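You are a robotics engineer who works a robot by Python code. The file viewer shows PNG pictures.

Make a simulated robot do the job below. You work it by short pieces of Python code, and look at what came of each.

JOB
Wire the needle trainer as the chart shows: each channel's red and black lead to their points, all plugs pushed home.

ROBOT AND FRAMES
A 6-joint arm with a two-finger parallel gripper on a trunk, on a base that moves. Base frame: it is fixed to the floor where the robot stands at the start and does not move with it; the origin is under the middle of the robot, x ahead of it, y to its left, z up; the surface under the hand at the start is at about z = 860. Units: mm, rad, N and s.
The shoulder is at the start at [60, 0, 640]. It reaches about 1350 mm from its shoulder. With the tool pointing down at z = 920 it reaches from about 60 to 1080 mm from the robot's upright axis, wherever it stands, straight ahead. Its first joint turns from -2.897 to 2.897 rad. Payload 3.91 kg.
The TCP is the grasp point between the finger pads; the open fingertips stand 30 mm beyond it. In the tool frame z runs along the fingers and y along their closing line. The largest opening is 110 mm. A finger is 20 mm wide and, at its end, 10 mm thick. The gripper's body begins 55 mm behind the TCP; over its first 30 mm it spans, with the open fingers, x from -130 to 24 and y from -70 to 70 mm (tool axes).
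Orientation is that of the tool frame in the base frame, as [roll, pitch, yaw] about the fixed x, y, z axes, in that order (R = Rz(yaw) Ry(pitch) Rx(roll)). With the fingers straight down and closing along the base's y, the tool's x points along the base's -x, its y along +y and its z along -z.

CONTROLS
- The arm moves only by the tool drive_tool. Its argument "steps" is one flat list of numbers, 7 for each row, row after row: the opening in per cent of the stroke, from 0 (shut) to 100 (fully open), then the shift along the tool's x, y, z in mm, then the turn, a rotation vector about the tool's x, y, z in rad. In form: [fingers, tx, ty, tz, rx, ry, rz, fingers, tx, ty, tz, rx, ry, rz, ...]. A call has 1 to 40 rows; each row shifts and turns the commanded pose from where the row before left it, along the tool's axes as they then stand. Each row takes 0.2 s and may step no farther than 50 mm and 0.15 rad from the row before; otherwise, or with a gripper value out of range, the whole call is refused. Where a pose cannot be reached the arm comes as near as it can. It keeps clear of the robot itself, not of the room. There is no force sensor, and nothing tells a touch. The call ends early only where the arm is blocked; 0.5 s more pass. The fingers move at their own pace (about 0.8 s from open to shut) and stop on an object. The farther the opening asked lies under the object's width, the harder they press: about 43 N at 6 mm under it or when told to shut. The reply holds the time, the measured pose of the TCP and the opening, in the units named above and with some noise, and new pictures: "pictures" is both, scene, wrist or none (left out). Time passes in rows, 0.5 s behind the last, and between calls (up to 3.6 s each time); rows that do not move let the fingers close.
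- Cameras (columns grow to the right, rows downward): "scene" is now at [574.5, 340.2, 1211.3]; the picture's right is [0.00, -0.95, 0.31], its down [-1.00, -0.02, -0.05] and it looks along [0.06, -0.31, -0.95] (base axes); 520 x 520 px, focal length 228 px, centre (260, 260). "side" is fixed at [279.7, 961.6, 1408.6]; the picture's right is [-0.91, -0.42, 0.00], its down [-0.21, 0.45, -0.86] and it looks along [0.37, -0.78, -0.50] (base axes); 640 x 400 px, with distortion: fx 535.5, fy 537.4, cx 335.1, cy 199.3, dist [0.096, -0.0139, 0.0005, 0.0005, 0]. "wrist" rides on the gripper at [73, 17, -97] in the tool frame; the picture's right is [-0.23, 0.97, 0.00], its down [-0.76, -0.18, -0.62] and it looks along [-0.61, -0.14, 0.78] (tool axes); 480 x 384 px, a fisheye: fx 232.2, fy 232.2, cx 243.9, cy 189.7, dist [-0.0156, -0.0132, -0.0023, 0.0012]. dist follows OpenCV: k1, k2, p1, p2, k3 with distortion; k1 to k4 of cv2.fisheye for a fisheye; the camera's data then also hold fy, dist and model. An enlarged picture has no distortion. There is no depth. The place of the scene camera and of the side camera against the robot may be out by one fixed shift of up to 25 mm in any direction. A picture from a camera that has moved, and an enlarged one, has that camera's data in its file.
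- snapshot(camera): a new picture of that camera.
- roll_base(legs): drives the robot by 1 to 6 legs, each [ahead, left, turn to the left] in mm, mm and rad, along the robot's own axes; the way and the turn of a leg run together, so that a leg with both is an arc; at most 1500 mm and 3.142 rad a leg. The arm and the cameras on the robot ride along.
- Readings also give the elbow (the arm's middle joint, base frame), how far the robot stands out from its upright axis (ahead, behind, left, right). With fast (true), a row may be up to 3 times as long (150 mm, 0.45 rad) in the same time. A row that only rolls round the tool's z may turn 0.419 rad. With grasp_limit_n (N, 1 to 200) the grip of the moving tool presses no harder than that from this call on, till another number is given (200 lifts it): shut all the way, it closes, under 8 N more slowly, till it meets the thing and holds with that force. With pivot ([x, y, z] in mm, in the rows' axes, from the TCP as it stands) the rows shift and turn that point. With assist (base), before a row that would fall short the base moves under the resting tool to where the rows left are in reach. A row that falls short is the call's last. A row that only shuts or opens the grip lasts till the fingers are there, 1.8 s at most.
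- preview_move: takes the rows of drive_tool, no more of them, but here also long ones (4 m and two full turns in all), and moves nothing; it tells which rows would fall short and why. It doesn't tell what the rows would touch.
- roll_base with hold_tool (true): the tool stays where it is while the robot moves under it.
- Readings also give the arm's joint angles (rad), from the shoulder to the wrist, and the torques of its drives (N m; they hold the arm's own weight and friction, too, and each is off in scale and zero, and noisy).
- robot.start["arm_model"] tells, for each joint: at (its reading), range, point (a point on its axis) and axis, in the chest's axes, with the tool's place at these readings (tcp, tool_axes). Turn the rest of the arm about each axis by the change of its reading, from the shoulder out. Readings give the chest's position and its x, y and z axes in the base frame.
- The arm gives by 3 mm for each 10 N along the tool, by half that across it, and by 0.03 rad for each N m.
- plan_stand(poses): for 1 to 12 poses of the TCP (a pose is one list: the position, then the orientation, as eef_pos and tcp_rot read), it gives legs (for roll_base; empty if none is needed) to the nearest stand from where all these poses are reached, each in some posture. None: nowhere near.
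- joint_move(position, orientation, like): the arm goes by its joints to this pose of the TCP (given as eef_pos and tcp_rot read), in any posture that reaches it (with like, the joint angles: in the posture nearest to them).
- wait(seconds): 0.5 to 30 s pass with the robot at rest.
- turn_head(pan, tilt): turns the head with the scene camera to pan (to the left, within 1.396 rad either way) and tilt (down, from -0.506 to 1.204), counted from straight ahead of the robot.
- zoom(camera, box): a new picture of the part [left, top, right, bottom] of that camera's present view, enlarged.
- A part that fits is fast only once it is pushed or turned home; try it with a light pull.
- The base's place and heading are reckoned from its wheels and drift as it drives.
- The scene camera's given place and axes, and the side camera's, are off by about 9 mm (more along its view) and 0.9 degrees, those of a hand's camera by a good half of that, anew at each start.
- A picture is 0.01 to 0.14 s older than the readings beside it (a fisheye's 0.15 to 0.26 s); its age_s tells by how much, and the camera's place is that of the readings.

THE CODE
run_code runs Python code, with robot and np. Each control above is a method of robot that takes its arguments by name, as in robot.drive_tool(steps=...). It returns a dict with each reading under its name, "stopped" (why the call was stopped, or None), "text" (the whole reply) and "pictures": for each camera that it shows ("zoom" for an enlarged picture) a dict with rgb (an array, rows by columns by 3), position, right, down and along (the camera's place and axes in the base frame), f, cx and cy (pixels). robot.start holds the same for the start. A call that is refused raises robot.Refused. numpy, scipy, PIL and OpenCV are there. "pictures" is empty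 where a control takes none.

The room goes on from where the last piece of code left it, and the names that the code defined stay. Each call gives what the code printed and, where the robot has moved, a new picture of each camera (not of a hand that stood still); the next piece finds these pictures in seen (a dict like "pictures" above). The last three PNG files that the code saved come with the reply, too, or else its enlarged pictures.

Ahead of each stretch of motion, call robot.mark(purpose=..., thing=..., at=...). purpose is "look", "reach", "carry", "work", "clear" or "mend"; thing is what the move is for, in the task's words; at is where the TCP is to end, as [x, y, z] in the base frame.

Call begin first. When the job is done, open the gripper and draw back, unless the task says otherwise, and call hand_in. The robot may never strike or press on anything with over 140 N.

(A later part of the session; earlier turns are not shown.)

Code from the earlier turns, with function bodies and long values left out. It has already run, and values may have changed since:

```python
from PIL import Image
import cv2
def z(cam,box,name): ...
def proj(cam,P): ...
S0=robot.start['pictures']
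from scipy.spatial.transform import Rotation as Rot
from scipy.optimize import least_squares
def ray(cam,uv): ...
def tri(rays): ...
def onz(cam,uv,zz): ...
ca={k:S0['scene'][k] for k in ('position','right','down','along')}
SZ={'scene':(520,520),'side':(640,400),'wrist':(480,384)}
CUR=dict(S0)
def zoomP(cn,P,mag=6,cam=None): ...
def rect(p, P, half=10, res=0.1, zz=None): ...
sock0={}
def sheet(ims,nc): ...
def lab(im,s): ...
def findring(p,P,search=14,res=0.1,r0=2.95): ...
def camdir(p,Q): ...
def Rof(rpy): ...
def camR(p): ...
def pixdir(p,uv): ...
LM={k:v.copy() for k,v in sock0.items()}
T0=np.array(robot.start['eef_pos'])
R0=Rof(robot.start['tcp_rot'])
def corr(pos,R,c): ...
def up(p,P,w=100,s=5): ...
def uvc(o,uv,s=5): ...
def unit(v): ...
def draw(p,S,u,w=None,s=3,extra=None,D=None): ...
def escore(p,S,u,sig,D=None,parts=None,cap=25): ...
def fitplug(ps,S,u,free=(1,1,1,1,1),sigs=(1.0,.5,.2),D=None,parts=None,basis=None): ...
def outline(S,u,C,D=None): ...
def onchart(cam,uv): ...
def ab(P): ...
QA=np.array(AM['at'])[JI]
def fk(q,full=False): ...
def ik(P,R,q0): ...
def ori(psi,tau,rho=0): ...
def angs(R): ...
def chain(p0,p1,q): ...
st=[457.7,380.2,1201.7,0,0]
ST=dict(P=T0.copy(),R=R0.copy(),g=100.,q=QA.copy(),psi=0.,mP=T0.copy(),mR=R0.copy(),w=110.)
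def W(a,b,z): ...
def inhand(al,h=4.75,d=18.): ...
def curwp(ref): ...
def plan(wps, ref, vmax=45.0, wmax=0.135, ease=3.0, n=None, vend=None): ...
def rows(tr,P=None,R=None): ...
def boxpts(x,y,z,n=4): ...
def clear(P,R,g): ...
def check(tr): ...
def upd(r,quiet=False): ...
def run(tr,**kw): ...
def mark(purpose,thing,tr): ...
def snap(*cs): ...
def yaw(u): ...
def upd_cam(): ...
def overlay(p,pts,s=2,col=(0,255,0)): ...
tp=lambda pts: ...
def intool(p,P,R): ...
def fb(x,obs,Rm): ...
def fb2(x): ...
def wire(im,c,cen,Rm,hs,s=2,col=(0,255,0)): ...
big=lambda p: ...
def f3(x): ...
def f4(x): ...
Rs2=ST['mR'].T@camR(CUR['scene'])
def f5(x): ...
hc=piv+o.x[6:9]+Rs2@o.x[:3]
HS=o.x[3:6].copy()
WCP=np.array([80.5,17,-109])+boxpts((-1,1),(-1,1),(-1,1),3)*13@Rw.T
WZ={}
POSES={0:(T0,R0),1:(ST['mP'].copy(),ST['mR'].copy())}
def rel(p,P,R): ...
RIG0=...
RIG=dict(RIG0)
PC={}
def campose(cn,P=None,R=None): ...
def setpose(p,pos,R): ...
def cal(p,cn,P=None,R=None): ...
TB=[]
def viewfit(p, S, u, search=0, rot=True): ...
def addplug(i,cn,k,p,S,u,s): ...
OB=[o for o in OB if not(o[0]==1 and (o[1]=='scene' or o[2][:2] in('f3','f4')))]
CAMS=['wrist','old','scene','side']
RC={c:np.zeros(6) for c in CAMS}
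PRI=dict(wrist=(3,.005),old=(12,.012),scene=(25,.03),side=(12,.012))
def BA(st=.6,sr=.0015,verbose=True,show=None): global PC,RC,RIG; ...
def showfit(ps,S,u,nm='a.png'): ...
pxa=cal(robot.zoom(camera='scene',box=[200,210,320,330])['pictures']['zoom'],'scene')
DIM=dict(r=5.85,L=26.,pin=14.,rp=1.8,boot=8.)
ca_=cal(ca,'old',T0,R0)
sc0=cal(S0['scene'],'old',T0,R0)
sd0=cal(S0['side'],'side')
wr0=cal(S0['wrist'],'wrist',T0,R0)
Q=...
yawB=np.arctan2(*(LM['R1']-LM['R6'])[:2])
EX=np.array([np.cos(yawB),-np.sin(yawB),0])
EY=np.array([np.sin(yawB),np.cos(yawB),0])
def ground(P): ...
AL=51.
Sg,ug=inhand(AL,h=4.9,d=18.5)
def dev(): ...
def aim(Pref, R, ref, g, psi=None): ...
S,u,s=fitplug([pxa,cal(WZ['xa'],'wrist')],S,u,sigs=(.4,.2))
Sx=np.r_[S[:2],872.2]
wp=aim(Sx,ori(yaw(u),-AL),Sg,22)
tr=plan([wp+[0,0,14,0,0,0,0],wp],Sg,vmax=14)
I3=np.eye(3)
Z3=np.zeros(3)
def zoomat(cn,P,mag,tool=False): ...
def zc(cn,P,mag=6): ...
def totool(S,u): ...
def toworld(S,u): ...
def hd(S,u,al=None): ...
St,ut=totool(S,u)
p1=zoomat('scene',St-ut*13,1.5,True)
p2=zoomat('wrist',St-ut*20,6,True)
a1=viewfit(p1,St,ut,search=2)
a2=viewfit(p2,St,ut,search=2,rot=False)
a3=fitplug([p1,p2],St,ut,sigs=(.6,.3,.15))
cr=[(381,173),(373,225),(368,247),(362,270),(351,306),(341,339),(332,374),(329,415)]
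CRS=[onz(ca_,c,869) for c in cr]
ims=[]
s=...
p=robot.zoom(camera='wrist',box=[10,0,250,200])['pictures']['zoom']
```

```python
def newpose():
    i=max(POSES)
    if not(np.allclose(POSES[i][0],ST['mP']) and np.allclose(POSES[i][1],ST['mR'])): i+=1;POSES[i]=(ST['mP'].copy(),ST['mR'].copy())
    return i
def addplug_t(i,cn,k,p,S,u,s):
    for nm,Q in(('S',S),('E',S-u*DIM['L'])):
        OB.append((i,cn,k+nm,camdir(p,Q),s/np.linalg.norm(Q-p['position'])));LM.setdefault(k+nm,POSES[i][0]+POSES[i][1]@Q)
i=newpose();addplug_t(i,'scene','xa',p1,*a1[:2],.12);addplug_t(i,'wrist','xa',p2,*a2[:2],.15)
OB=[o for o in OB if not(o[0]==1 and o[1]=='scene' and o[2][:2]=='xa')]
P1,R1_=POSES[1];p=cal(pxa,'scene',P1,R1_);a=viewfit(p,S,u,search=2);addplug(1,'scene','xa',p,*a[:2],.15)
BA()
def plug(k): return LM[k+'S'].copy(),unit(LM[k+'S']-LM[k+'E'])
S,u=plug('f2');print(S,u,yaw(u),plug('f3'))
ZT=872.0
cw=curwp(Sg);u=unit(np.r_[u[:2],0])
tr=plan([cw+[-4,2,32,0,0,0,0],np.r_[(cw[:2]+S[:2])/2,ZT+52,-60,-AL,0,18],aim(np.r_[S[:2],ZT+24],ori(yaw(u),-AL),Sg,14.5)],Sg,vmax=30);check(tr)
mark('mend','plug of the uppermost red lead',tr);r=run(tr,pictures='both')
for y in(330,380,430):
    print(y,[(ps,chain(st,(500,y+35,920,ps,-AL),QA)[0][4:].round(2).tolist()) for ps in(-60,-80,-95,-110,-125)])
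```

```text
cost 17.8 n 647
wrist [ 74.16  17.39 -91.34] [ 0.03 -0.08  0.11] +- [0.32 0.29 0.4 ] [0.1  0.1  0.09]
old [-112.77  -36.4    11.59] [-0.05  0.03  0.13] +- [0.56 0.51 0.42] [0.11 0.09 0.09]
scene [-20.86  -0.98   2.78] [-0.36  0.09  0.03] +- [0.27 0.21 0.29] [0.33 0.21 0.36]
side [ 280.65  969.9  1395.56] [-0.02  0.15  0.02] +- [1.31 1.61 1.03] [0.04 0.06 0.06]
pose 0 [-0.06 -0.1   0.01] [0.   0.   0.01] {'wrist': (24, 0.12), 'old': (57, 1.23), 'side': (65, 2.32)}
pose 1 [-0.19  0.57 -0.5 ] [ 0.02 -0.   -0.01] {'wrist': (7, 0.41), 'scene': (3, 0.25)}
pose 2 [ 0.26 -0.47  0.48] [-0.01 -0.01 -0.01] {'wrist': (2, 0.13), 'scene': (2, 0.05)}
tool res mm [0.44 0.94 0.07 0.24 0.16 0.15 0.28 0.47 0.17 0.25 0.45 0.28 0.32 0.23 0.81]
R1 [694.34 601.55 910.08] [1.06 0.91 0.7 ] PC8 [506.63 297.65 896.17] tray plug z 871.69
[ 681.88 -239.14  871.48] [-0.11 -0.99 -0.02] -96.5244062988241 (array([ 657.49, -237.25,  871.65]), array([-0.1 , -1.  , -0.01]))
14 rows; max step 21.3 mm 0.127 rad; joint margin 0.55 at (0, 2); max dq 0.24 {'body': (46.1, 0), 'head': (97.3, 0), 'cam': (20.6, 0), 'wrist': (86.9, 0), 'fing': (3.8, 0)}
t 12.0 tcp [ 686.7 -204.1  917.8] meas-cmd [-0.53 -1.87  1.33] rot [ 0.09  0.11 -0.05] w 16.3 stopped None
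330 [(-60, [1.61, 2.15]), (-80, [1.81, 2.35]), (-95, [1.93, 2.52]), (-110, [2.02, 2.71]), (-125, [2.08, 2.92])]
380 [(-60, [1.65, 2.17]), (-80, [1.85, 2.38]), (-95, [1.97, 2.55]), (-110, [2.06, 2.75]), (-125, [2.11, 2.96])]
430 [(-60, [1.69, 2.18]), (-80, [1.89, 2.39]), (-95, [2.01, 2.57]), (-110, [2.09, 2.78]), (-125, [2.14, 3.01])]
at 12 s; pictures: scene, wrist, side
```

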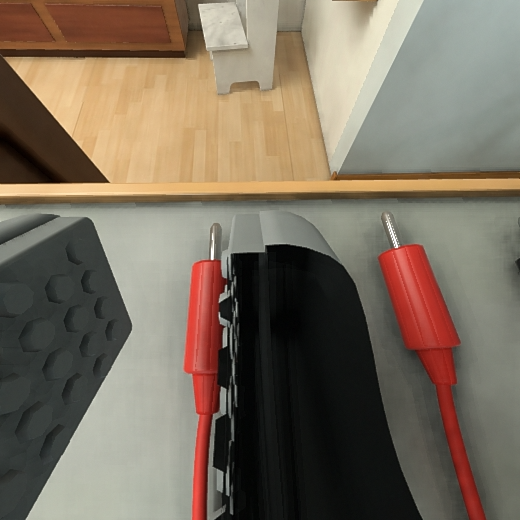

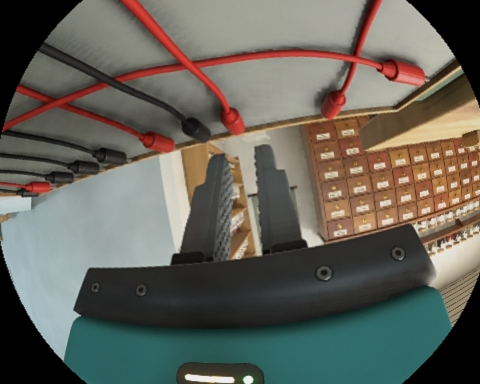

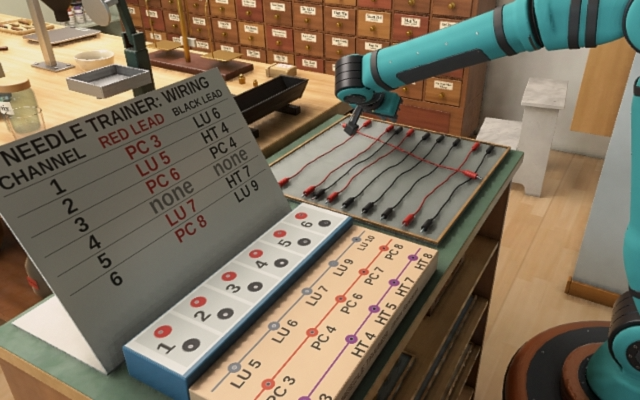

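```python
for c in seen: CUR[c]=seen[c]
SH=np.array([-3.,4.,-22.])
RIG0['scene']=(np.array([-41.38,-4.4,-7.1]),RIG0['scene'][1]);RIG0['old']=(np.array([-116.65,-39.3,-10.]),RIG0['old'][1])
RC['scene'][:3]=0;RC['old'][:3]=0;RIG['scene']=(RIG0['scene'][0],RIG['scene'][1]);RIG['old']=(RIG0['old'][0],RIG['old'][1])
PRI.update(scene=(6,.02),old=(6,.012))
def campose(cn,P=None,R=None):
    t,Rc=RIG[cn]
    if cn=='side': return t,Rc
    if P is None: P,R=ST['mP'],ST['mR']
    return P+R@t+(SH if cn!='wrist' else 0),R@Rc
def zoomat(cn,P,mag,tool=False):
    if tool: P=ST['mP']+ST['mR']@P
    p=cal(zoomP(cn,P,mag,cam=cal(CUR[cn],cn)),cn)
    return intool(p,ST['mP'],ST['mR']) if tool else p
from scipy.sparse import lil_matrix
def BA(st=.6,sr=.0015,verbose=True,show=None):
    global RC,PC,RIG,SH
    used=sorted({o[2] for o in OB});li={k:i for i,k in enumerate(used)};pl=sorted(POSES);pi={k:i for i,k in enumerate(pl)}
    x0=np.r_[np.concatenate([RC[c] for c in CAMS]),SH,np.concatenate([PC.get(v,np.zeros(6)) for v in pl]),np.concatenate([LM[k] for k in used])];n0=27+6*len(pl)
    op=np.array([pi[o[0]] for o in OB]);oc=np.array([CAMS.index(o[1]) for o in OB]);ol=np.array([li[o[2]] for o in OB]);od=np.array([o[3] for o in OB]);os_=np.array([o[4] for o in OB])
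    tp_=np.array([pi[o[0]] for o in TB]);tc=np.array([CAMS.index(o[1]) for o in TB]);tq=np.array([o[2] for o in TB]);td=np.array([o[3] for o in TB]);ts=np.array([o[4] for o in TB])
    P0=np.array([POSES[k][0] for k in pl]);Q0=np.array([POSES[k][1] for k in pl]);C0=np.array([RIG0[c][0] for c in CAMS]);D0=np.array([RIG0[c][1] for c in CAMS])
    prs=np.array([np.r_[[PRI[c][0]]*3,[PRI[c][1]]*3] for c in CAMS])
    grps=[[li[k] for k in used if k in sock0 and k[0] in 'RB'],[li[k] for k in used if k in sock0 and k[0] not in 'RB']]
    flat=[li[k] for k in used if k[0] in 'nf' and k[-1] in 'SE'];pr=np.array([(li[k],li[k[:-1]+'E']) for k in used if k[-1]=='S'])
    def res(x,split=False):
        rc=x[:24].reshape(4,6);sh=x[24:27];pc=x[27:n0].reshape(-1,6);L=x[n0:].reshape(-1,3)
        C=C0+rc[:,:3];D=D0@Rot.from_rotvec(rc[:,3:]).as_matrix();P=P0+pc[:,:3];Q=Rot.from_rotvec(pc[:,3:]).as_matrix()@Q0
        def see(X,ip,ic):
            Xt=np.where((ic==3)[:,None],X,np.einsum('ni,nij->nj',X-P[ip]-(ic>0)[:,None]*sh,Q[ip]));d=np.einsum('ni,nij->nj',Xt-C[ic],D[ic]);n=np.linalg.norm(d,axis=1);return d/n[:,None],n
        d,n=see(L[ol],op,oc);d2,n2=see(P[tp_]+np.einsum('nij,nj->ni',Q[tp_],tq),tp_,tc)
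        if split: return rc,pc,L,C,D,np.linalg.norm(d-od,axis=1)*n,np.linalg.norm(d2-td,axis=1)*n2
        return np.concatenate([((d-od)/os_[:,None]).ravel(),((d2-td)/ts[:,None]).ravel(),(rc/prs).ravel(),sh/20,(pc/np.r_[[st]*3,[sr]*3]).ravel()]+[(L[g,2]-L[g,2].mean())/.1 for g in grps]+[(L[flat,2]-L[flat,2].mean())/.5,(np.linalg.norm(L[pr[:,0]]-L[pr[:,1]],axis=1)-DIM['L'])/.7])
    o=least_squares(res,x0,loss='soft_l1',f_scale=2,x_scale='jac',ftol=1e-5)
    rc,pc,L,C,D,e,e2=res(o.x,True);SH=o.x[24:27].copy()
    RC={c:rc[i] for i,c in enumerate(CAMS)};PC={k:pc[i] for i,k in enumerate(pl)};RIG={c:(C[i],D[i]) for i,c in enumerate(CAMS)}
    for k in used: LM[k]=L[li[k]].copy()
    sg=np.sqrt(np.diag(np.linalg.pinv(o.jac.T@o.jac)))
    if verbose:
        print('cost %.1f n %d'%(o.cost,len(o.fun)),'shift',SH,'+-',sg[24:27])
        for i,c in enumerate(CAMS): print(c,C[i],np.degrees(rc[i,3:]),'+-',sg[6*i:6*i+3],np.degrees(sg[6*i+3:6*i+6]))
        for k in (show or pl):
            print('pose',k,PC[k][:3],np.degrees(PC[k][3:]),{c:(int(m.sum()),round(float(e[m].max()),2)) for i,c in enumerate(CAMS) for m in[(op==pi[k])&(oc==i)] if m.any()})
        print('tool res mm',e2[-12:])
        print('R1',LM['R1'],sg[n0+3*li['R1']:n0+3*li['R1']+3],'PC8',LM['PC8'],'tray plug z %.2f'%L[flat,2].mean())
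BA(verbose=False)
ims=[];fits=[]
for cn,k,mag in[('scene','f2',2),('scene','f4',2),('wrist','f2',6),('wrist','f3',6),('wrist','f1',6),('wrist','f4',6),('wrist','xa',6)]:
    S,u=plug(k);p=zc(cn,S-u*10,mag);a=viewfit(p,S,u,search=2.4,rot=cn=='scene');fits.append((cn,k,p,a));ims.append(draw(p,*a[:2]));print(cn,k,a[0]-S,a[2])
Image.fromarray(sheet(ims,4)).save('a.png')
```

```text
scene f2 [2.89 0.72 0.58] 0.6338556408882141
scene f4 [ 1.23 -3.7  -1.47] 0.6283356547355652
wrist f2 [-1.33  0.45  0.66] 0.5621489882469177
wrist f3 [-1.38 -0.29  0.43] 0.6333588361740112
wrist f1 [-1.29  1.34  0.65] 0.6195985078811646
wrist f4 [-2.26 -1.1   0.02] 0.6311929225921631
wrist xa [-0.23 -0.78  0.1 ] 0.6845892667770386
at 12 s; pictures: a.png
```

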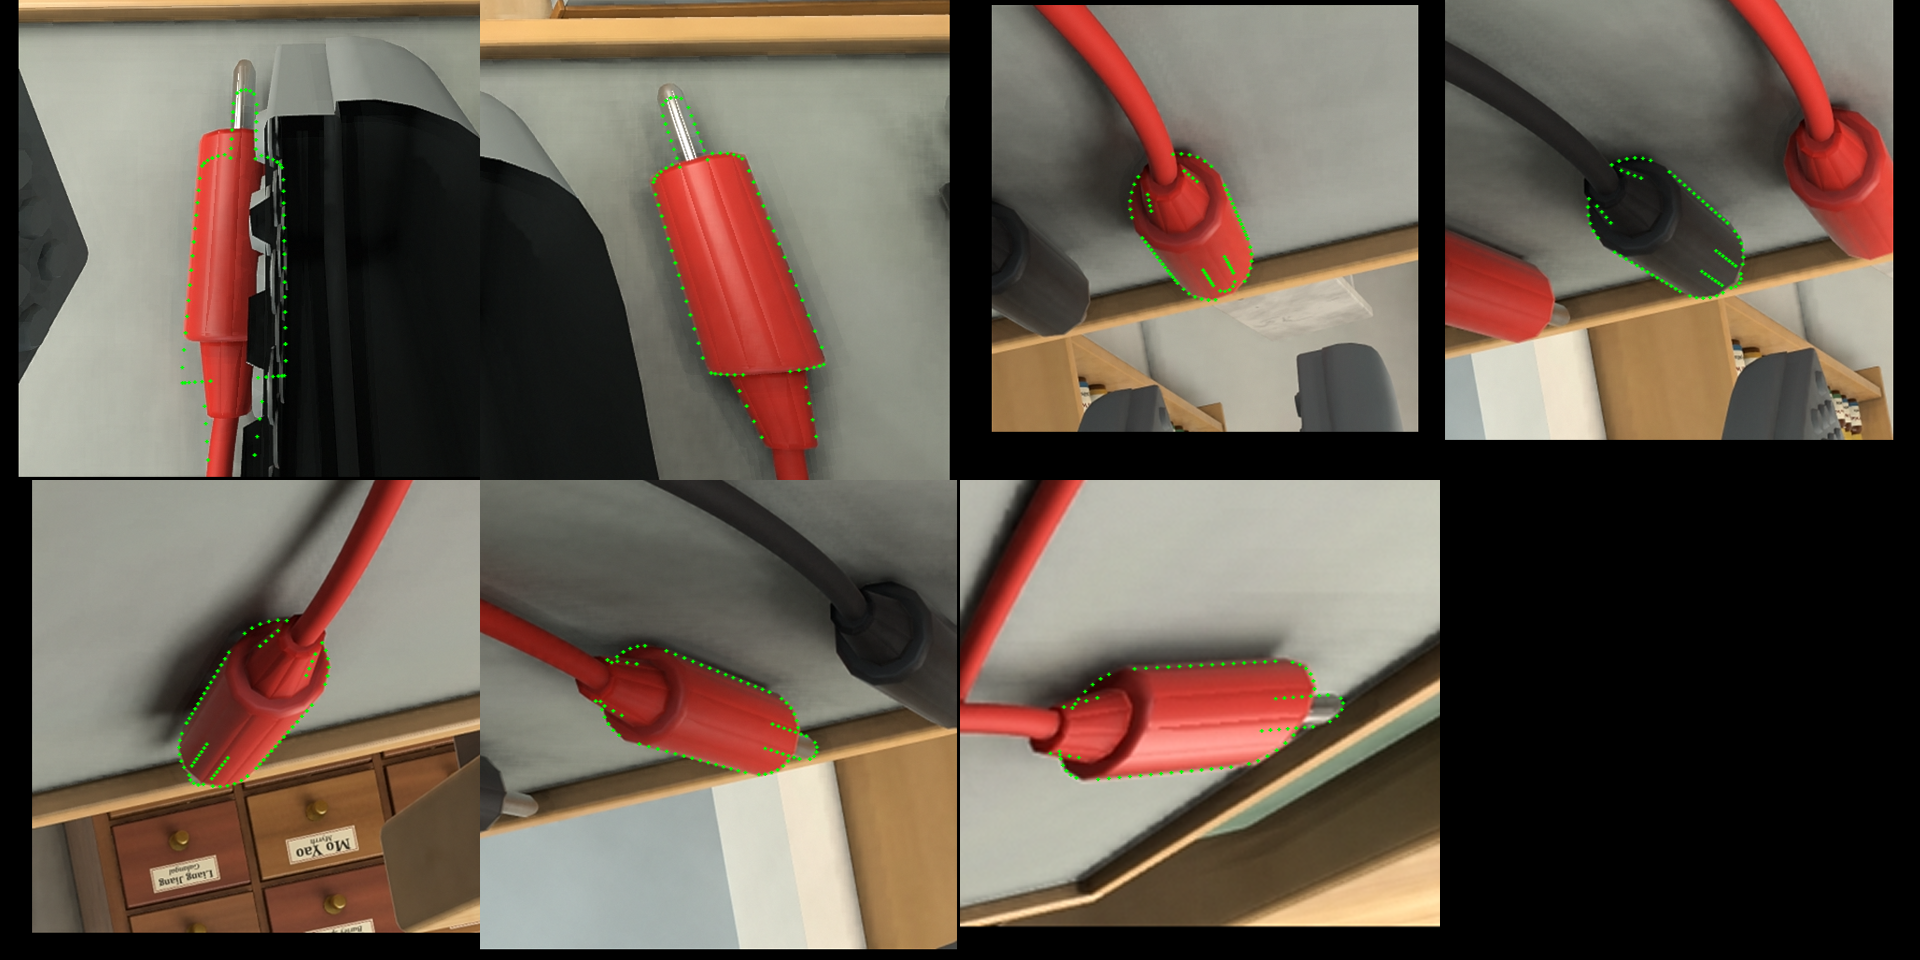

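```python
i=newpose()
for cn,k,p,a in fits[1:]: addplug(i,cn,k,p,*a[:2],.2)
w=ST['w']/2+.75;ps=CUR['scene']
TB.append((i,'scene',np.array([-10,w,30.]),pixdir(ps,(92,217)),8e-3));TB.append((i,'scene',np.array([10,w,30.]),pixdir(ps,(133,327)),6e-3));TB.append((i,'scene',np.array([-10,-w,30.]),pixdir(ps,(234,213)),8e-3))
BA()
def recal(p,cn): return cal(p,cn)
S,u=plug('f2');ps_=[recal(fits[0][2],'scene'),recal(fits[2][2],'wrist')]
S2,u2,s=fitplug(ps_[1:],S,u,free=(0,1,1,0,0),sigs=(.4,.2));print(S,S2,yaw(u),hd(*totool(S2,u2)),'|',hd(*totool(*plug('f3'))))
showfit(ps_,S2,u2)
```

```text
cost 24.3 n 701 shift [ -1.84   8.62 -19.46] +- [0.27 0.2  4.04]
wrist [ 74.27  17.43 -91.43] [ 0.02 -0.04  0.1 ] +- [0.29 0.28 0.33] [0.09 0.1  0.08]
old [-114.42  -44.71   -8.06] [-0.03  0.03  0.11] +- [0.59 0.51 4.05] [0.1  0.09 0.09]
scene [-39.96  -7.96  -4.26] [-0.17  0.02 -0.22] +- [3.21 0.32 2.47] [0.3  0.18 0.25]
side [ 280.48  969.98 1395.61] [-0.01  0.14  0.02] +- [1.27 1.44 0.98] [0.04 0.06 0.06]
pose 0 [-0.03 -0.03  0.02] [ 0.    0.01 -0.  ] {'wrist': (24, 0.12), 'old': (57, 0.8), 'side': (65, 2.53)}
pose 1 [ 0.05  0.4  -0.48] [ 0.01 -0.01 -0.02] {'wrist': (7, 0.44), 'scene': (3, 0.33)}
pose 2 [-0.39 -0.26  0.56] [-0.   -0.02 -0.02] {'wrist': (2, 0.16), 'scene': (2, 0.06)}
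pose 3 [ 0.36 -0.12 -0.09] [0.01 0.01 0.03] {'wrist': (10, 0.16), 'scene': (2, 0.15)}
tool res mm [0.24 0.41 0.27 0.34 0.31 0.25 0.42 0.23 0.81 0.32 0.35 0.04]
R1 [694.18 601.83 910.35] [0.99 0.88 0.51] PC8 [506.61 297.97 896.43] tray plug z 871.97
[ 681.79 -238.29  872.03] [ 681.44 -238.24  872.27] -97.09213441233653 h -18.82 d 17.41 y -1.17 pitch -0.5 yaw -0.6 | h -19.23 d 18.69 y -25.37 pitch 0.2 yaw 0.5
at 12 s; pictures: a.png
```

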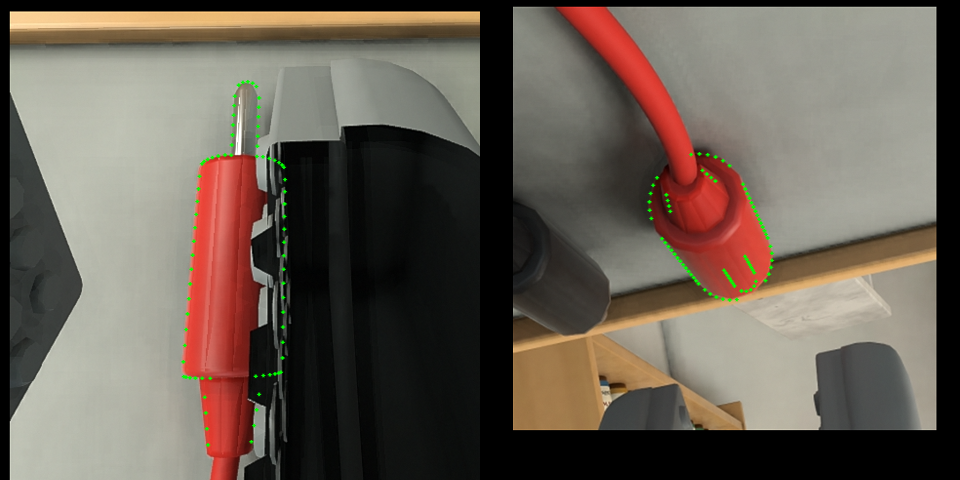

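```python
def grip(g,shift=Z3):
    return [(ST['P']+shift,ST['R'],float(g),ST['psi'])]
u=unit(np.r_[u2[:2],0]);R=ori(yaw(u),-AL)
wp=aim(np.r_[S2[:2],872.1]+R[:,1]*1.0,R,Sg,14.5)
tr=plan([wp],Sg,vmax=8);check(tr)
p,r_,g,ps=tr[-1];tr+=[(p,r_,g,ps),(p-R[:,1]*.9,r_,9.,ps),(p-R[:,1]*.9,r_,0.,ps)]
mark('reach','plug of the red lead for channel 1',tr);r=run(tr,pictures='both')
def held(S=None,u=None,nm='a.png',cams=('scene','wrist'),search=1.6):
    S=Sg if S is None else S;u=ug if u is None else u
    ps=[zoomat('scene',S-u*10,1.5,True) if c=='scene' else zoomat('wrist',S-u*20,6,True) for c in cams]
    return ps
ps_=held();a=viewfit(ps_[1],Sg,ug,search=1.6,rot=False);print(hd(*a[:2]),a[2])
Image.fromarray(np.hstack([draw(ps_[0],*a[:2]),draw(ps_[1],*a[:2],w=200)])).save('a.png')
```

```text
7 rows; max step 6.0 mm 0.003 rad; joint margin 0.66 at (0, 4); max dq 0.01 {'body': (42.2, 6), 'head': (93.5, 6), 'cam': (17.0, 6), 'wrist': (83.2, 6), 'fing': (-0.2, 6)}
t 14.5 tcp [ 685.6 -203.1  894. ] meas-cmd [-0.85 -1.96  1.48] rot [-0.11 -0.11  0.13] w 10.6 stopped None
h 3.82 d 18.97 y 0.24 pitch -0.8 yaw 1.0 0.49795767664909363
at 15 s; pictures: scene, wrist, side, a.png
```

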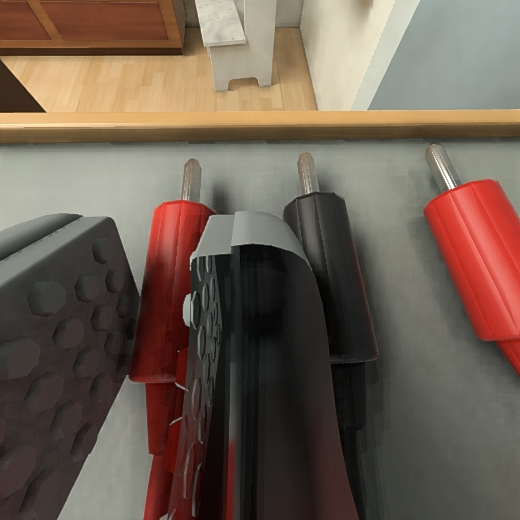

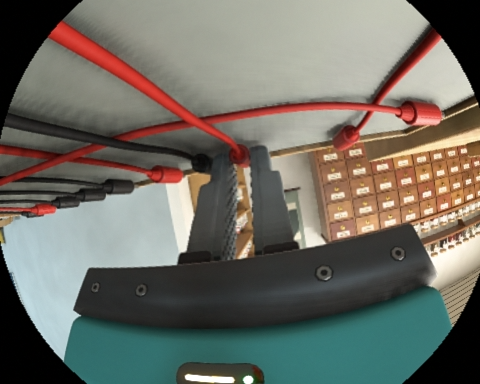

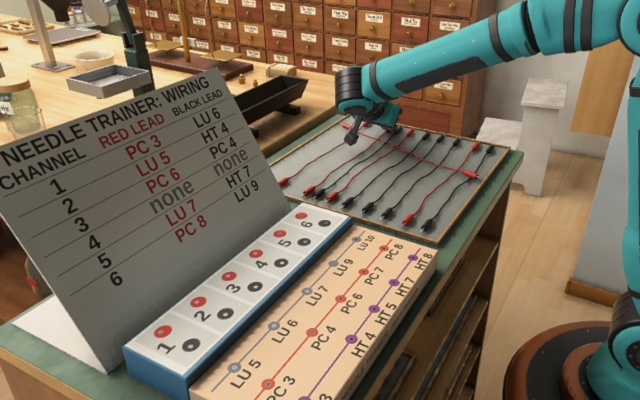

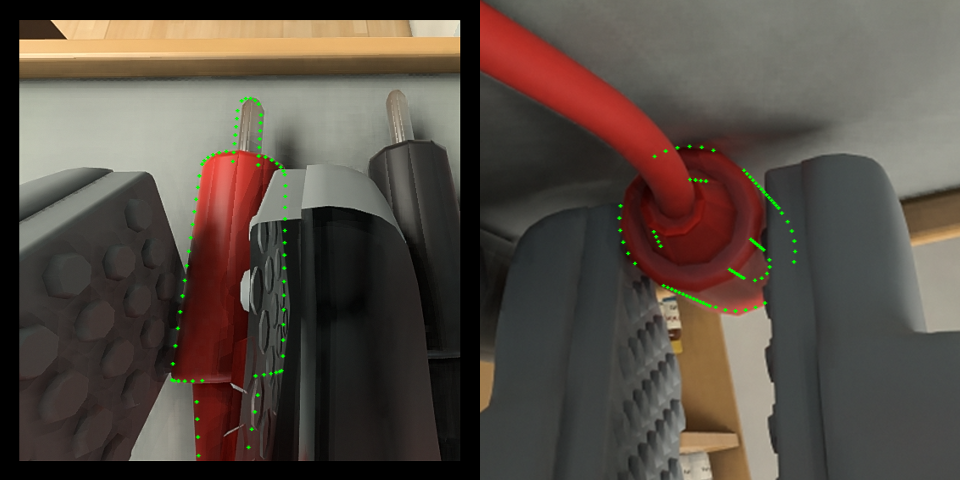

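```python
TH=90-AL;cw=curwp(Sg)
tr=plan([cw+[0,4,28,0,0,0,0],[685,-165,1005,-97,-35,0,0],[690,-35,1130,-97,0,0,0],[690,100,1200,-97,28,0,0],[650,205,1258,-97,TH,0,0],[520,320,1275,-97,TH,0,0]],Sg,vmax=32,ease=6);check(tr)
mark('carry','red lead for channel 1',tr);r=run(tr,pictures='both')
```

```text
31 rows; max step 31.9 mm 0.114 rad; joint margin 0.22 at (15, 4); max dq 0.12 {'body': (44.8, 0), 'head': (96.1, 0), 'cam': (19.6, 0), 'wrist': (85.9, 0), 'fing': (2.4, 0)}
t 22.3 tcp [ 515.3  295.6 1311.2] meas-cmd [-2.05 -2.81  0.68] rot [-0.23 -0.18 -0.09] w 10.6 stopped None
at 22 s; pictures: scene, wrist, side
```

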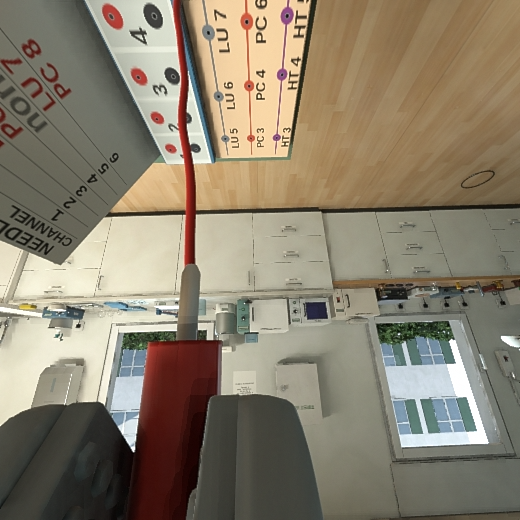

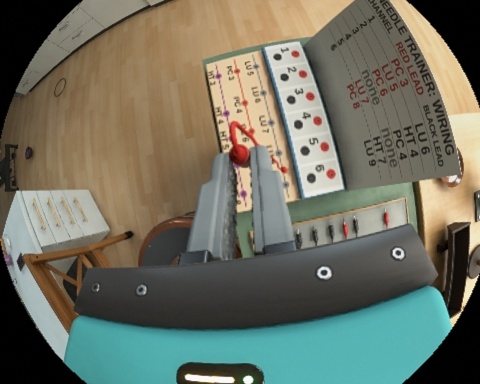

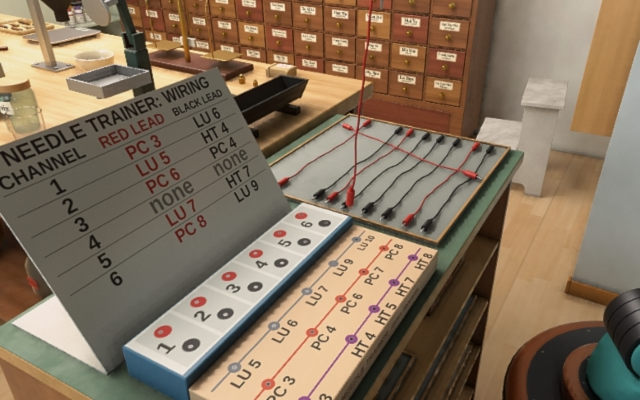

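```python
print(tri([ray(cal(seen['side'],'side'),(349,197)),ray(cal(seen['wrist'],'wrist'),(284,170))]))
snap('side','wrist','scene')
Image.fromarray(np.hstack([CUR['side']['rgb'][:384],CUR['wrist']['rgb']])).save('b.png')
def addrings(cams,keys,search=3,sig=None,commit=True,nm='a.png'):
    out=[];ims=[]
    for cn in cams:
        for k in keys:
            c=cal(CUR[cn],cn);u,v=proj(c,LM[k])[0];Wd,H=SZ[cn]
            if not(6<u<Wd-6 and 6<v<H-6) or (LM[k]-c['position'])@c['along']<5: continue
            dist=np.linalg.norm(LM[k]-c['position']);p=zc(cn,LM[k],float(np.clip(dist/25,1.5,6)))
            Q,r,s=findring(p,LM[k],search=search,r0=3.0);ok=abs(r-3)<.17 and s>10
            ims.append(lab(rect(p,Q,half=6,res=0.1),f'{k} {r:.2f} {s:.0f}'+('' if ok else ' X')));cv2.circle(ims[-1],(60,60),2,(0,255,0),1)
            if ok: out.append((cn,k,camdir(p,Q),max(4e-4,.06/dist),Q-LM[k]))
    if ims: Image.fromarray(sheet(ims,10)).save(nm)
    if commit:
        i=newpose()
        for cn,k,d,s,_ in out: OB.append((i,cn,k,d,s))
    return out
out=addrings(['wrist','scene'],['R1','R2','R3','R4','R5','R6','B1','B2','B3','B5','B6','LU5','LU6','LU7','PC3','PC4','HT3','HT4'],search=4,commit=False)
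for o in out: print(o[0],o[1],o[4])
```

```text
(array([557.51, 321.06, 990.74]), [np.float64(0.831740304513077), np.float64(0.831740304512943)])
wrist R2 [-1.35 -1.03  0.  ]
wrist R3 [-1.23 -1.08  0.  ]
wrist R4 [-1.2  -0.72  0.  ]
wrist R5 [-1.   -0.89  0.  ]
wrist R6 [-0.9  -0.68  0.  ]
wrist B1 [-1.35 -1.25  0.  ]
wrist B2 [-1.32 -0.92  0.  ]
wrist B3 [-1.18 -0.9   0.  ]
wrist B5 [-0.94 -0.96  0.  ]
wrist B6 [-0.86 -0.64  0.  ]
wrist LU5 [-1.3 -1.5  0. ]
wrist LU6 [-1.04 -1.36  0.  ]
wrist LU7 [-1.08 -0.88  0.  ]
wrist PC3 [-1.23 -1.42  0.  ]
wrist PC4 [-1.16 -1.25  0.  ]
wrist HT3 [-1.17 -1.63  0.  ]
wrist HT4 [-0.99 -1.39  0.  ]
at 25 s; pictures: b.png, a.png
```

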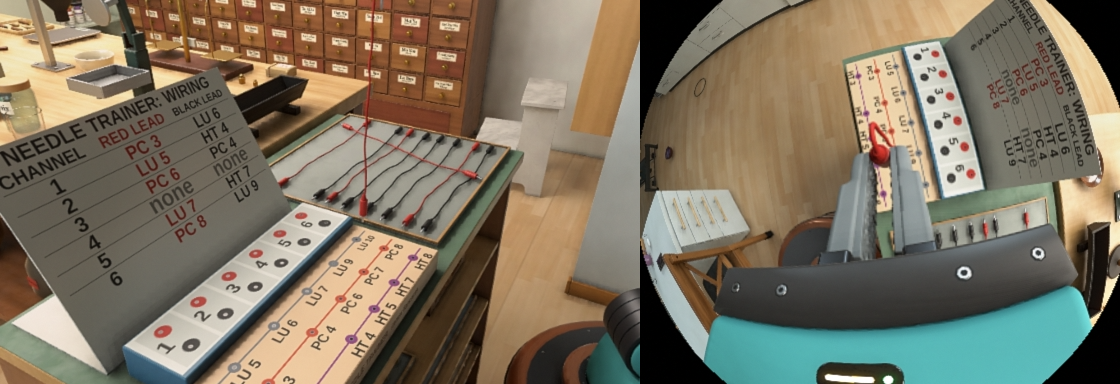

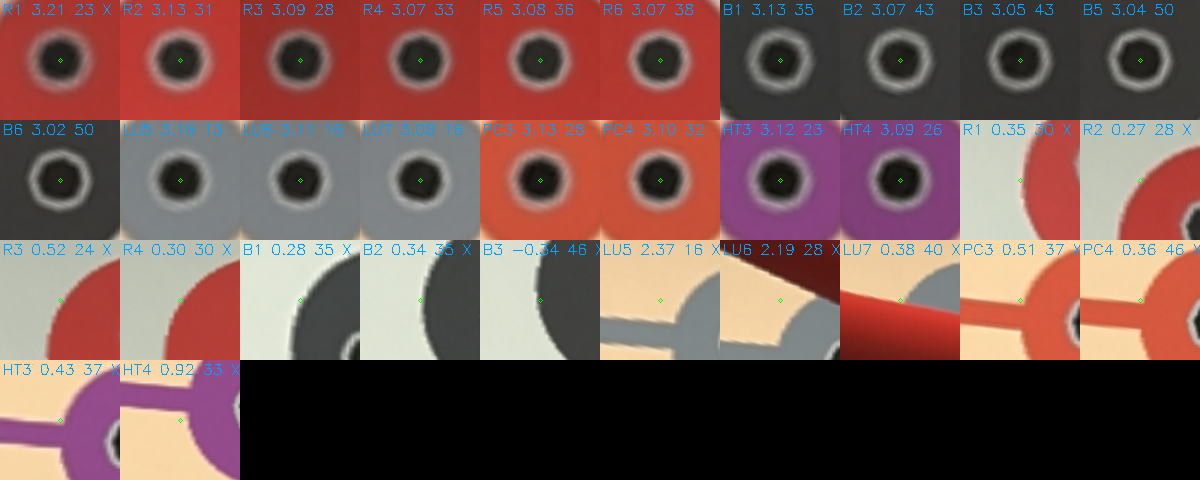

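```python
i=newpose()
for cn,k,d,s,_ in out: OB.append((i,cn,k,d,s))
ims=[]
for k in['R1','R2','R3','R4','B1','B2','B3','LU5','PC3','PC4','HT3','HT4']:
    P=LM[k]+[-2,-9,0];p=zc('scene',P);Q,r,s=findring(p,P,search=4,r0=3.);ims.append(lab(rect(p,Q,half=6),f'{k} {r:.2f} {s:.0f}'));print(k,Q-LM[k],round(r,2))
    if abs(r-3)<.25: OB.append((i,'scene',k,camdir(p,Q),5e-4))
Image.fromarray(sheet(ims,10)).save('a.png')
BA()
ps_=held();a=fitplug(ps_,Sg,ug,sigs=(.6,.3,.15));print(hd(*a[:2]),a[2])
Image.fromarray(np.hstack([draw(ps_[0],*a[:2]),draw(ps_[1],*a[:2],w=200)])).save('b.png')
```

```text
R1 [ -4.64 -11.72   0.  ] 2.94
R2 [ -4.45 -10.64   0.  ] 2.91
R3 [-4.1  -9.63  0.  ] 2.91
R4 [-3.84 -8.56  0.  ] 2.91
B1 [ -3.87 -12.13   0.  ] 2.94
B2 [ -3.63 -11.06   0.  ] 2.91
B3 [ -3.26 -10.     0.  ] 2.91
LU5 [ -2.78 -12.32   0.  ] 2.87
PC3 [ -1.91 -12.73   0.  ] 2.91
PC4 [ -1.41 -11.16   0.  ] 2.88
HT3 [ -1.06 -13.15   0.  ] 2.91
HT4 [ -0.37 -11.21   0.  ] 2.88
cost 29.4 n 794 shift [ -2.17   8.46 -13.01] +- [0.2  0.15 0.69]
wrist [ 74.23  17.38 -91.46] [ 0.05 -0.03  0.09] +- [0.23 0.23 0.27] [0.07 0.07 0.07]
old [-114.51  -44.53   -1.57] [-0.03  0.    0.09] +- [0.5  0.43 0.77] [0.09 0.08 0.07]
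scene [-34.79  -7.72  -0.4 ] [-0.14 -0.04 -0.02] +- [0.61 0.21 0.42] [0.13 0.08 0.08]
side [ 279.79  969.11 1395.24] [-0.01  0.1   0.  ] +- [1.04 1.3  0.82] [0.03 0.05 0.05]
pose 0 [-0.27 -0.34 -0.19] [-0.03 -0.01  0.02] {'wrist': (24, 0.11), 'old': (57, 0.95), 'side': (65, 2.41)}
pose 1 [-0.09  0.49 -0.44] [ 0.02 -0.01 -0.02] {'wrist': (7, 0.47), 'scene': (3, 0.21)}
pose 2 [-0.14 -0.33  0.54] [-0.01 -0.01 -0.02] {'wrist': (2, 0.17), 'scene': (2, 0.03)}
pose 3 [ 0.25 -0.08 -0.07] [0.01 0.01 0.04] {'wrist': (10, 0.16), 'scene': (2, 0.17)}
pose 4 [0.26 0.26 0.18] [ 0.03  0.   -0.05] {'wrist': (17, 0.15), 'scene': (12, 0.1)}
tool res mm [0.22 0.38 0.29 0.3  0.37 0.32 0.35 0.31 0.87 0.28 0.4  0.1 ]
R1 [693.49 601.51 910.39] [0.78 0.77 0.49] PC8 [506.27 297.7  896.43] tray plug z 872.00
h 4.00 d 18.88 y 0.10 pitch 0.0 yaw -0.6 0.6052688360214233
at 25 s; pictures: a.png, b.png
```

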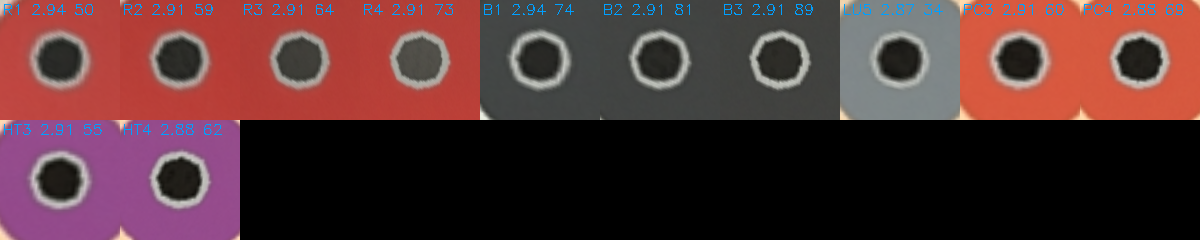

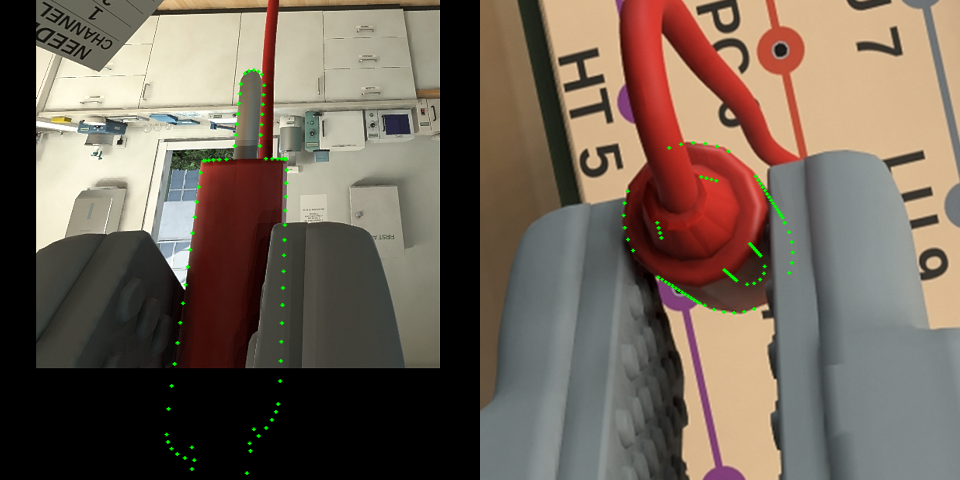

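```python
Sh,uh=a[0].copy(),a[1].copy()
def insR(psi,uh):
    R=ori(psi,TH);w=R@uh;ax=np.cross(w,[0,0,-1.]);return Rot.from_rotvec(ax).as_matrix()@R
def wpB(a,b,z,psi,tau,g=0): return np.r_[W(a,b,z),psi,tau,0,g]
print(ab(curwp(Sh)[:3]),ab(LM['PC3']))
R=insR(-97,uh)
tr=plan([wpB(503,348,1226,-97,TH),wpB(494,385,1170,-97,TH),wpB(462,500,1055,-97,TH),wpB(438,615,965,-97,TH),aim(LM['PC3']+[0,0,14+10],R,Sh,0)],Sh,vmax=17,ease=5);check(tr)
mark('carry','red lead of channel 1 to PC 3',tr);r=run(tr,pictures='both')
```

```text
[ 487.36  368.65 1274.62] [475.57 654.26 896.43]
36 rows; max step 16.6 mm 0.002 rad; joint margin 0.44 at (0, 4); max dq 0.04 {'body': (86.1, 35), 'head': (37.0, 35), 'cam': (180.0, 35), 'wrist': (144.5, 35), 'fing': (29.5, 35)}
t 32.6 tcp [532.8 584.8 954.6] meas-cmd [-1.48 -1.9  -1.04] rot [-0.17 -0.01 -0.05] w 10.6 stopped None
at 33 s; pictures: scene, wrist, side
```

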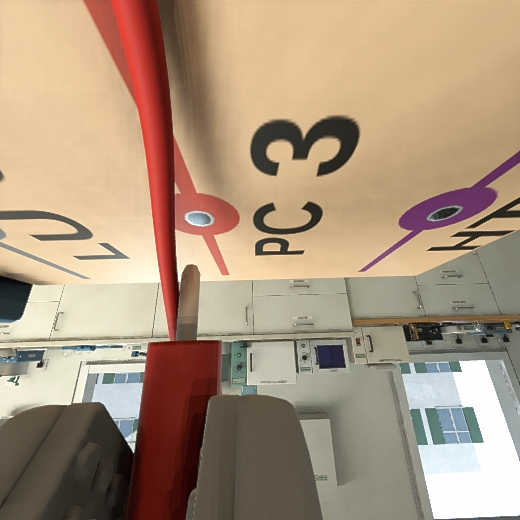

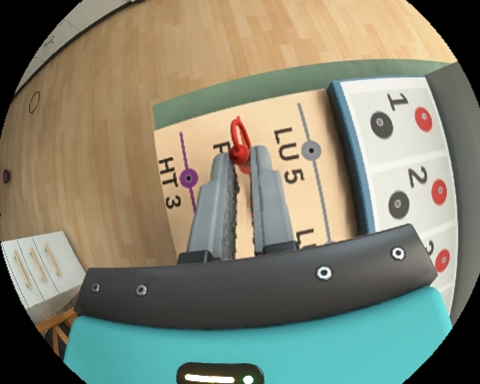

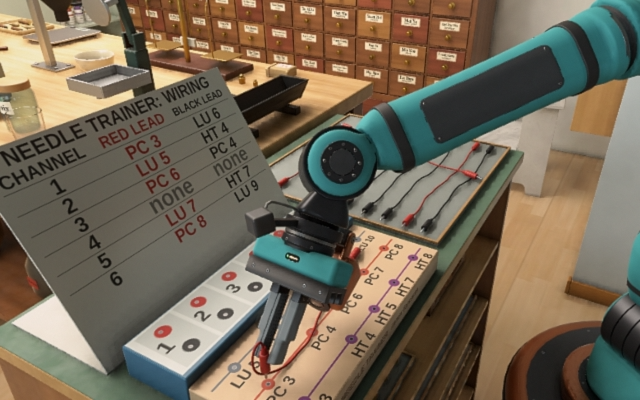

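```python
snap('side','scene','wrist')
pz=zc('side',LM['PC3']+[0,0,30]);Image.fromarray(big(pz)).save('a.png')
Image.fromarray(big(zc('side',W(490,480,910),3))).save('b.png')
p=zoomat('scene',LM['PC3']+[0,0,12],2);Image.fromarray(np.hstack([p['rgb'][::-1,::-1],CUR['scene']['rgb'][::-1,::-1]])).save('c.png')
```

```text
at 33 s; pictures: a.png, b.png, c.png
```

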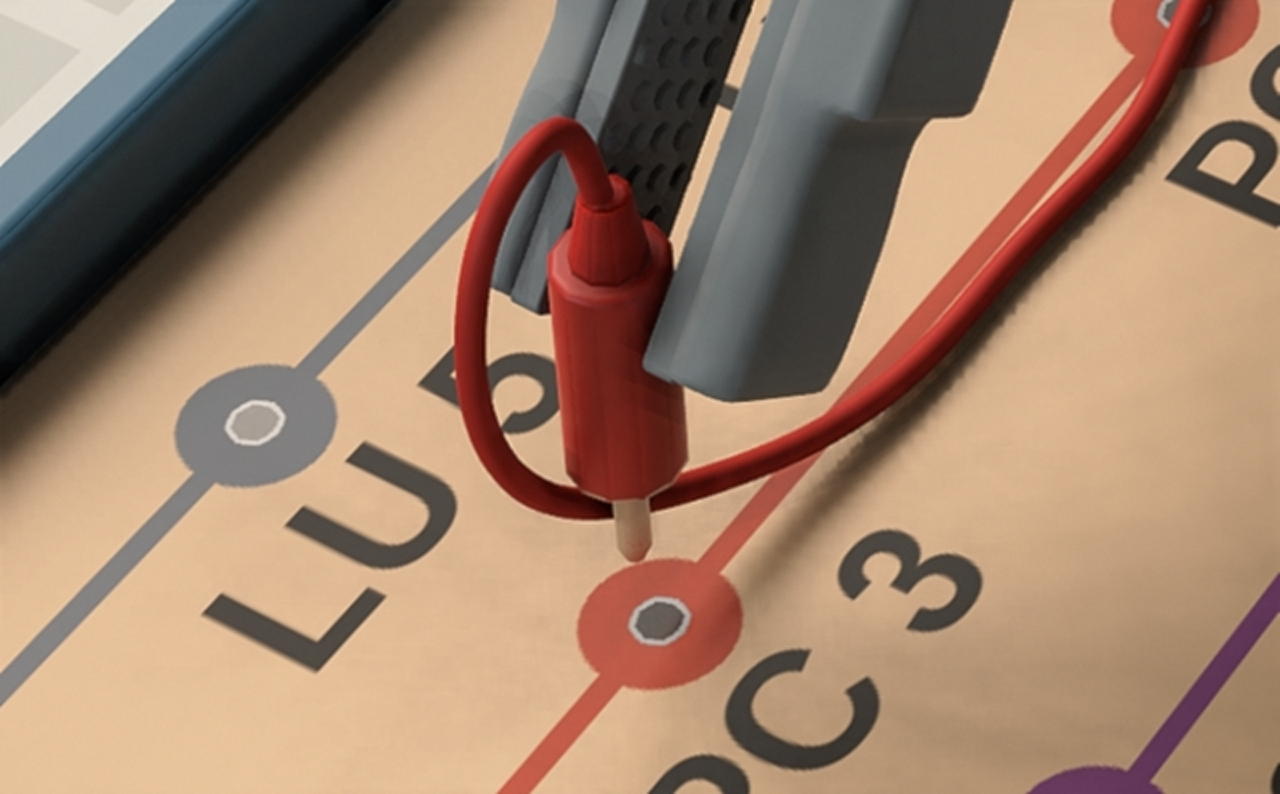

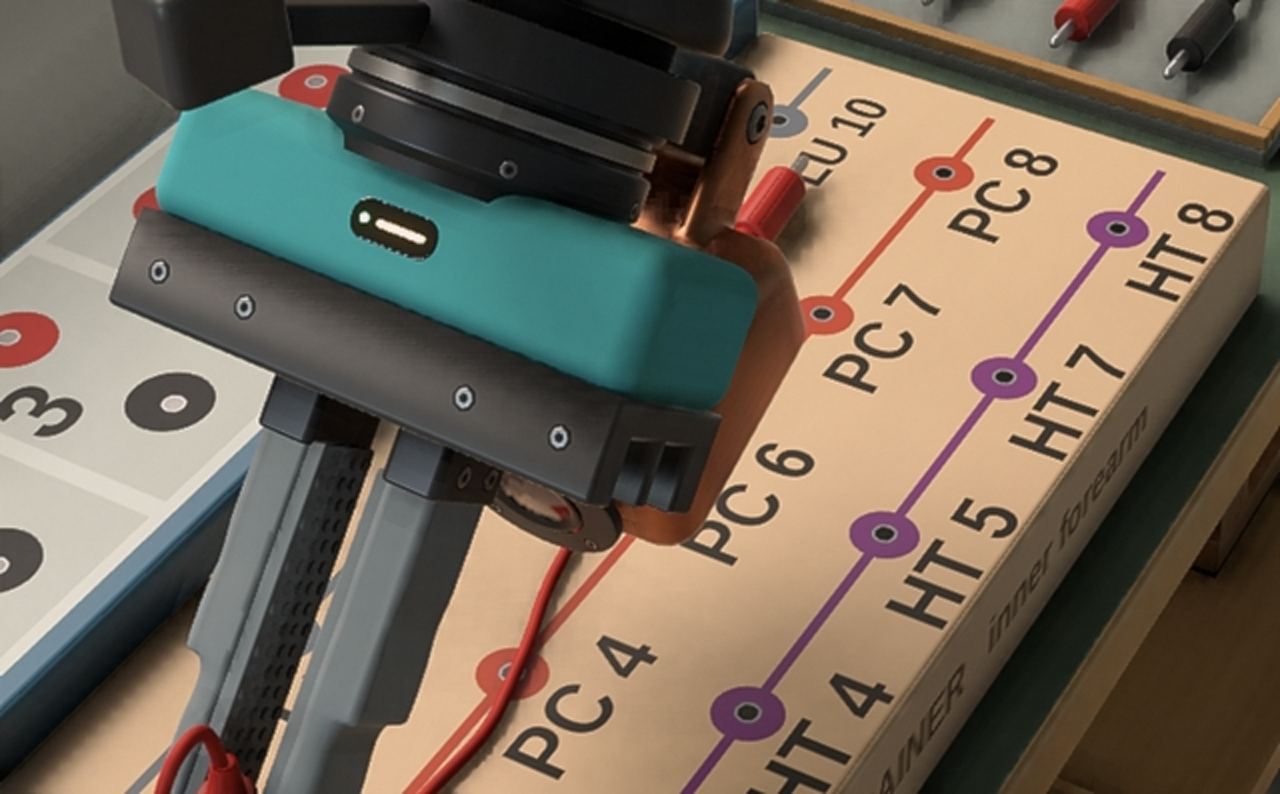

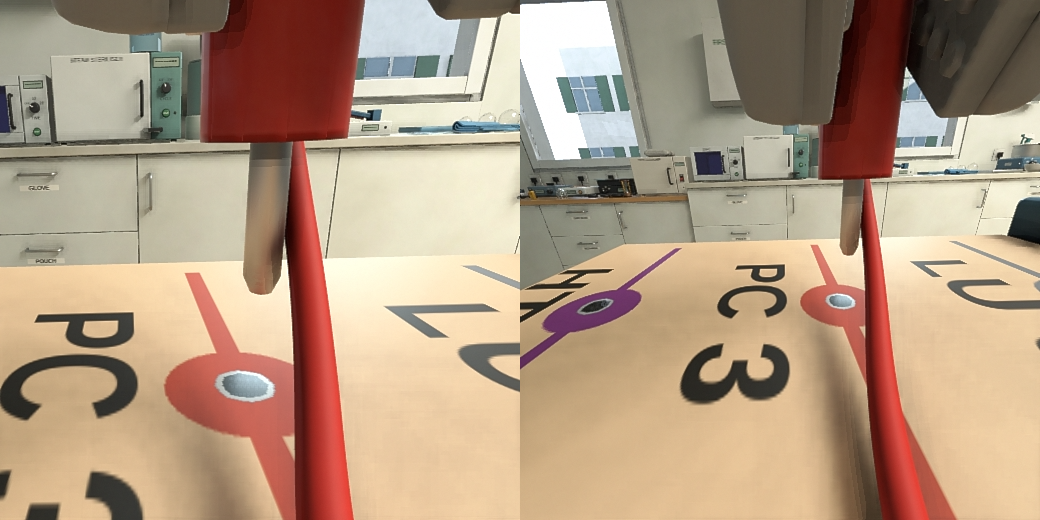

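```python
def localpose(out,st=1.5,sr=.003):
    # correction of the measured tool pose so that the rings fit
    def f(x):
        P=ST['mP']+x[:3];R=Rot.from_rotvec(x[3:]).as_matrix()@ST['mR'];r=[]
        for cn,k,d,s,_ in out:
            C,D=campose(cn,P,R);r.append((unit((LM[k]-C)@D)-d)/s)
        return np.r_[np.ravel(r),x[:3]/st,x[3:]/sr]
    o=least_squares(f,np.zeros(6),loss='soft_l1',f_scale=2);x=o.x
    print('local corr',x[:3],np.degrees(x[3:]),'res',np.linalg.norm(o.fun[:-6].reshape(-1,3),axis=1).round(1))
    return ST['mP']+x[:3],Rot.from_rotvec(x[3:]).as_matrix()@ST['mR']
out=addrings(['scene'],['PC3','HT3'],commit=False,nm='b.png')+addrings(['wrist'],['LU5','HT3','B1','B2','R1','R2','R3'],commit=False,nm='c.png')
for o in out: print(o[0],o[1],o[4])
Pl,Rl=localpose(out)
ps_=held(Sh,uh)+[intool(pz,Pl,Rl)]
a=fitplug(ps_,Sh,uh,sigs=(.4,.2));print(hd(*a[:2]),a[2])
tip=Pl+Rl@(a[0]+a[1]*14);print('tip-socket',tip-LM['PC3'],'axis',Rl@a[1])
Image.fromarray(np.hstack([draw(ps_[0],*a[:2]),draw(ps_[1],*a[:2],w=200),draw(ps_[2],*a[:2])])).save('a.png')
```

```text
wrist LU5 [-0.    0.43  0.  ]
wrist HT3 [0.36 0.35 0.  ]
wrist B1 [-0.37  0.46  0.  ]
wrist B2 [-0.2   0.71  0.  ]
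wrist R1 [-0.6   0.47  0.  ]
wrist R2 [-0.53  0.89  0.  ]
wrist R3 [-0.26  1.13  0.  ]
local corr [-0.24 -0.53  0.66] [ 0.06 -0.08 -0.05] res [0.1 0.3 0.5 0.6 0.6 0.7 0.7]
h 3.01 d 18.84 y 0.54 pitch -0.5 yaw -0.5 0.6045314073562622
tip-socket [0.94 1.69 9.04] axis [ 0.    0.01 -1.  ]
at 33 s; pictures: b.png, c.png, a.png
```

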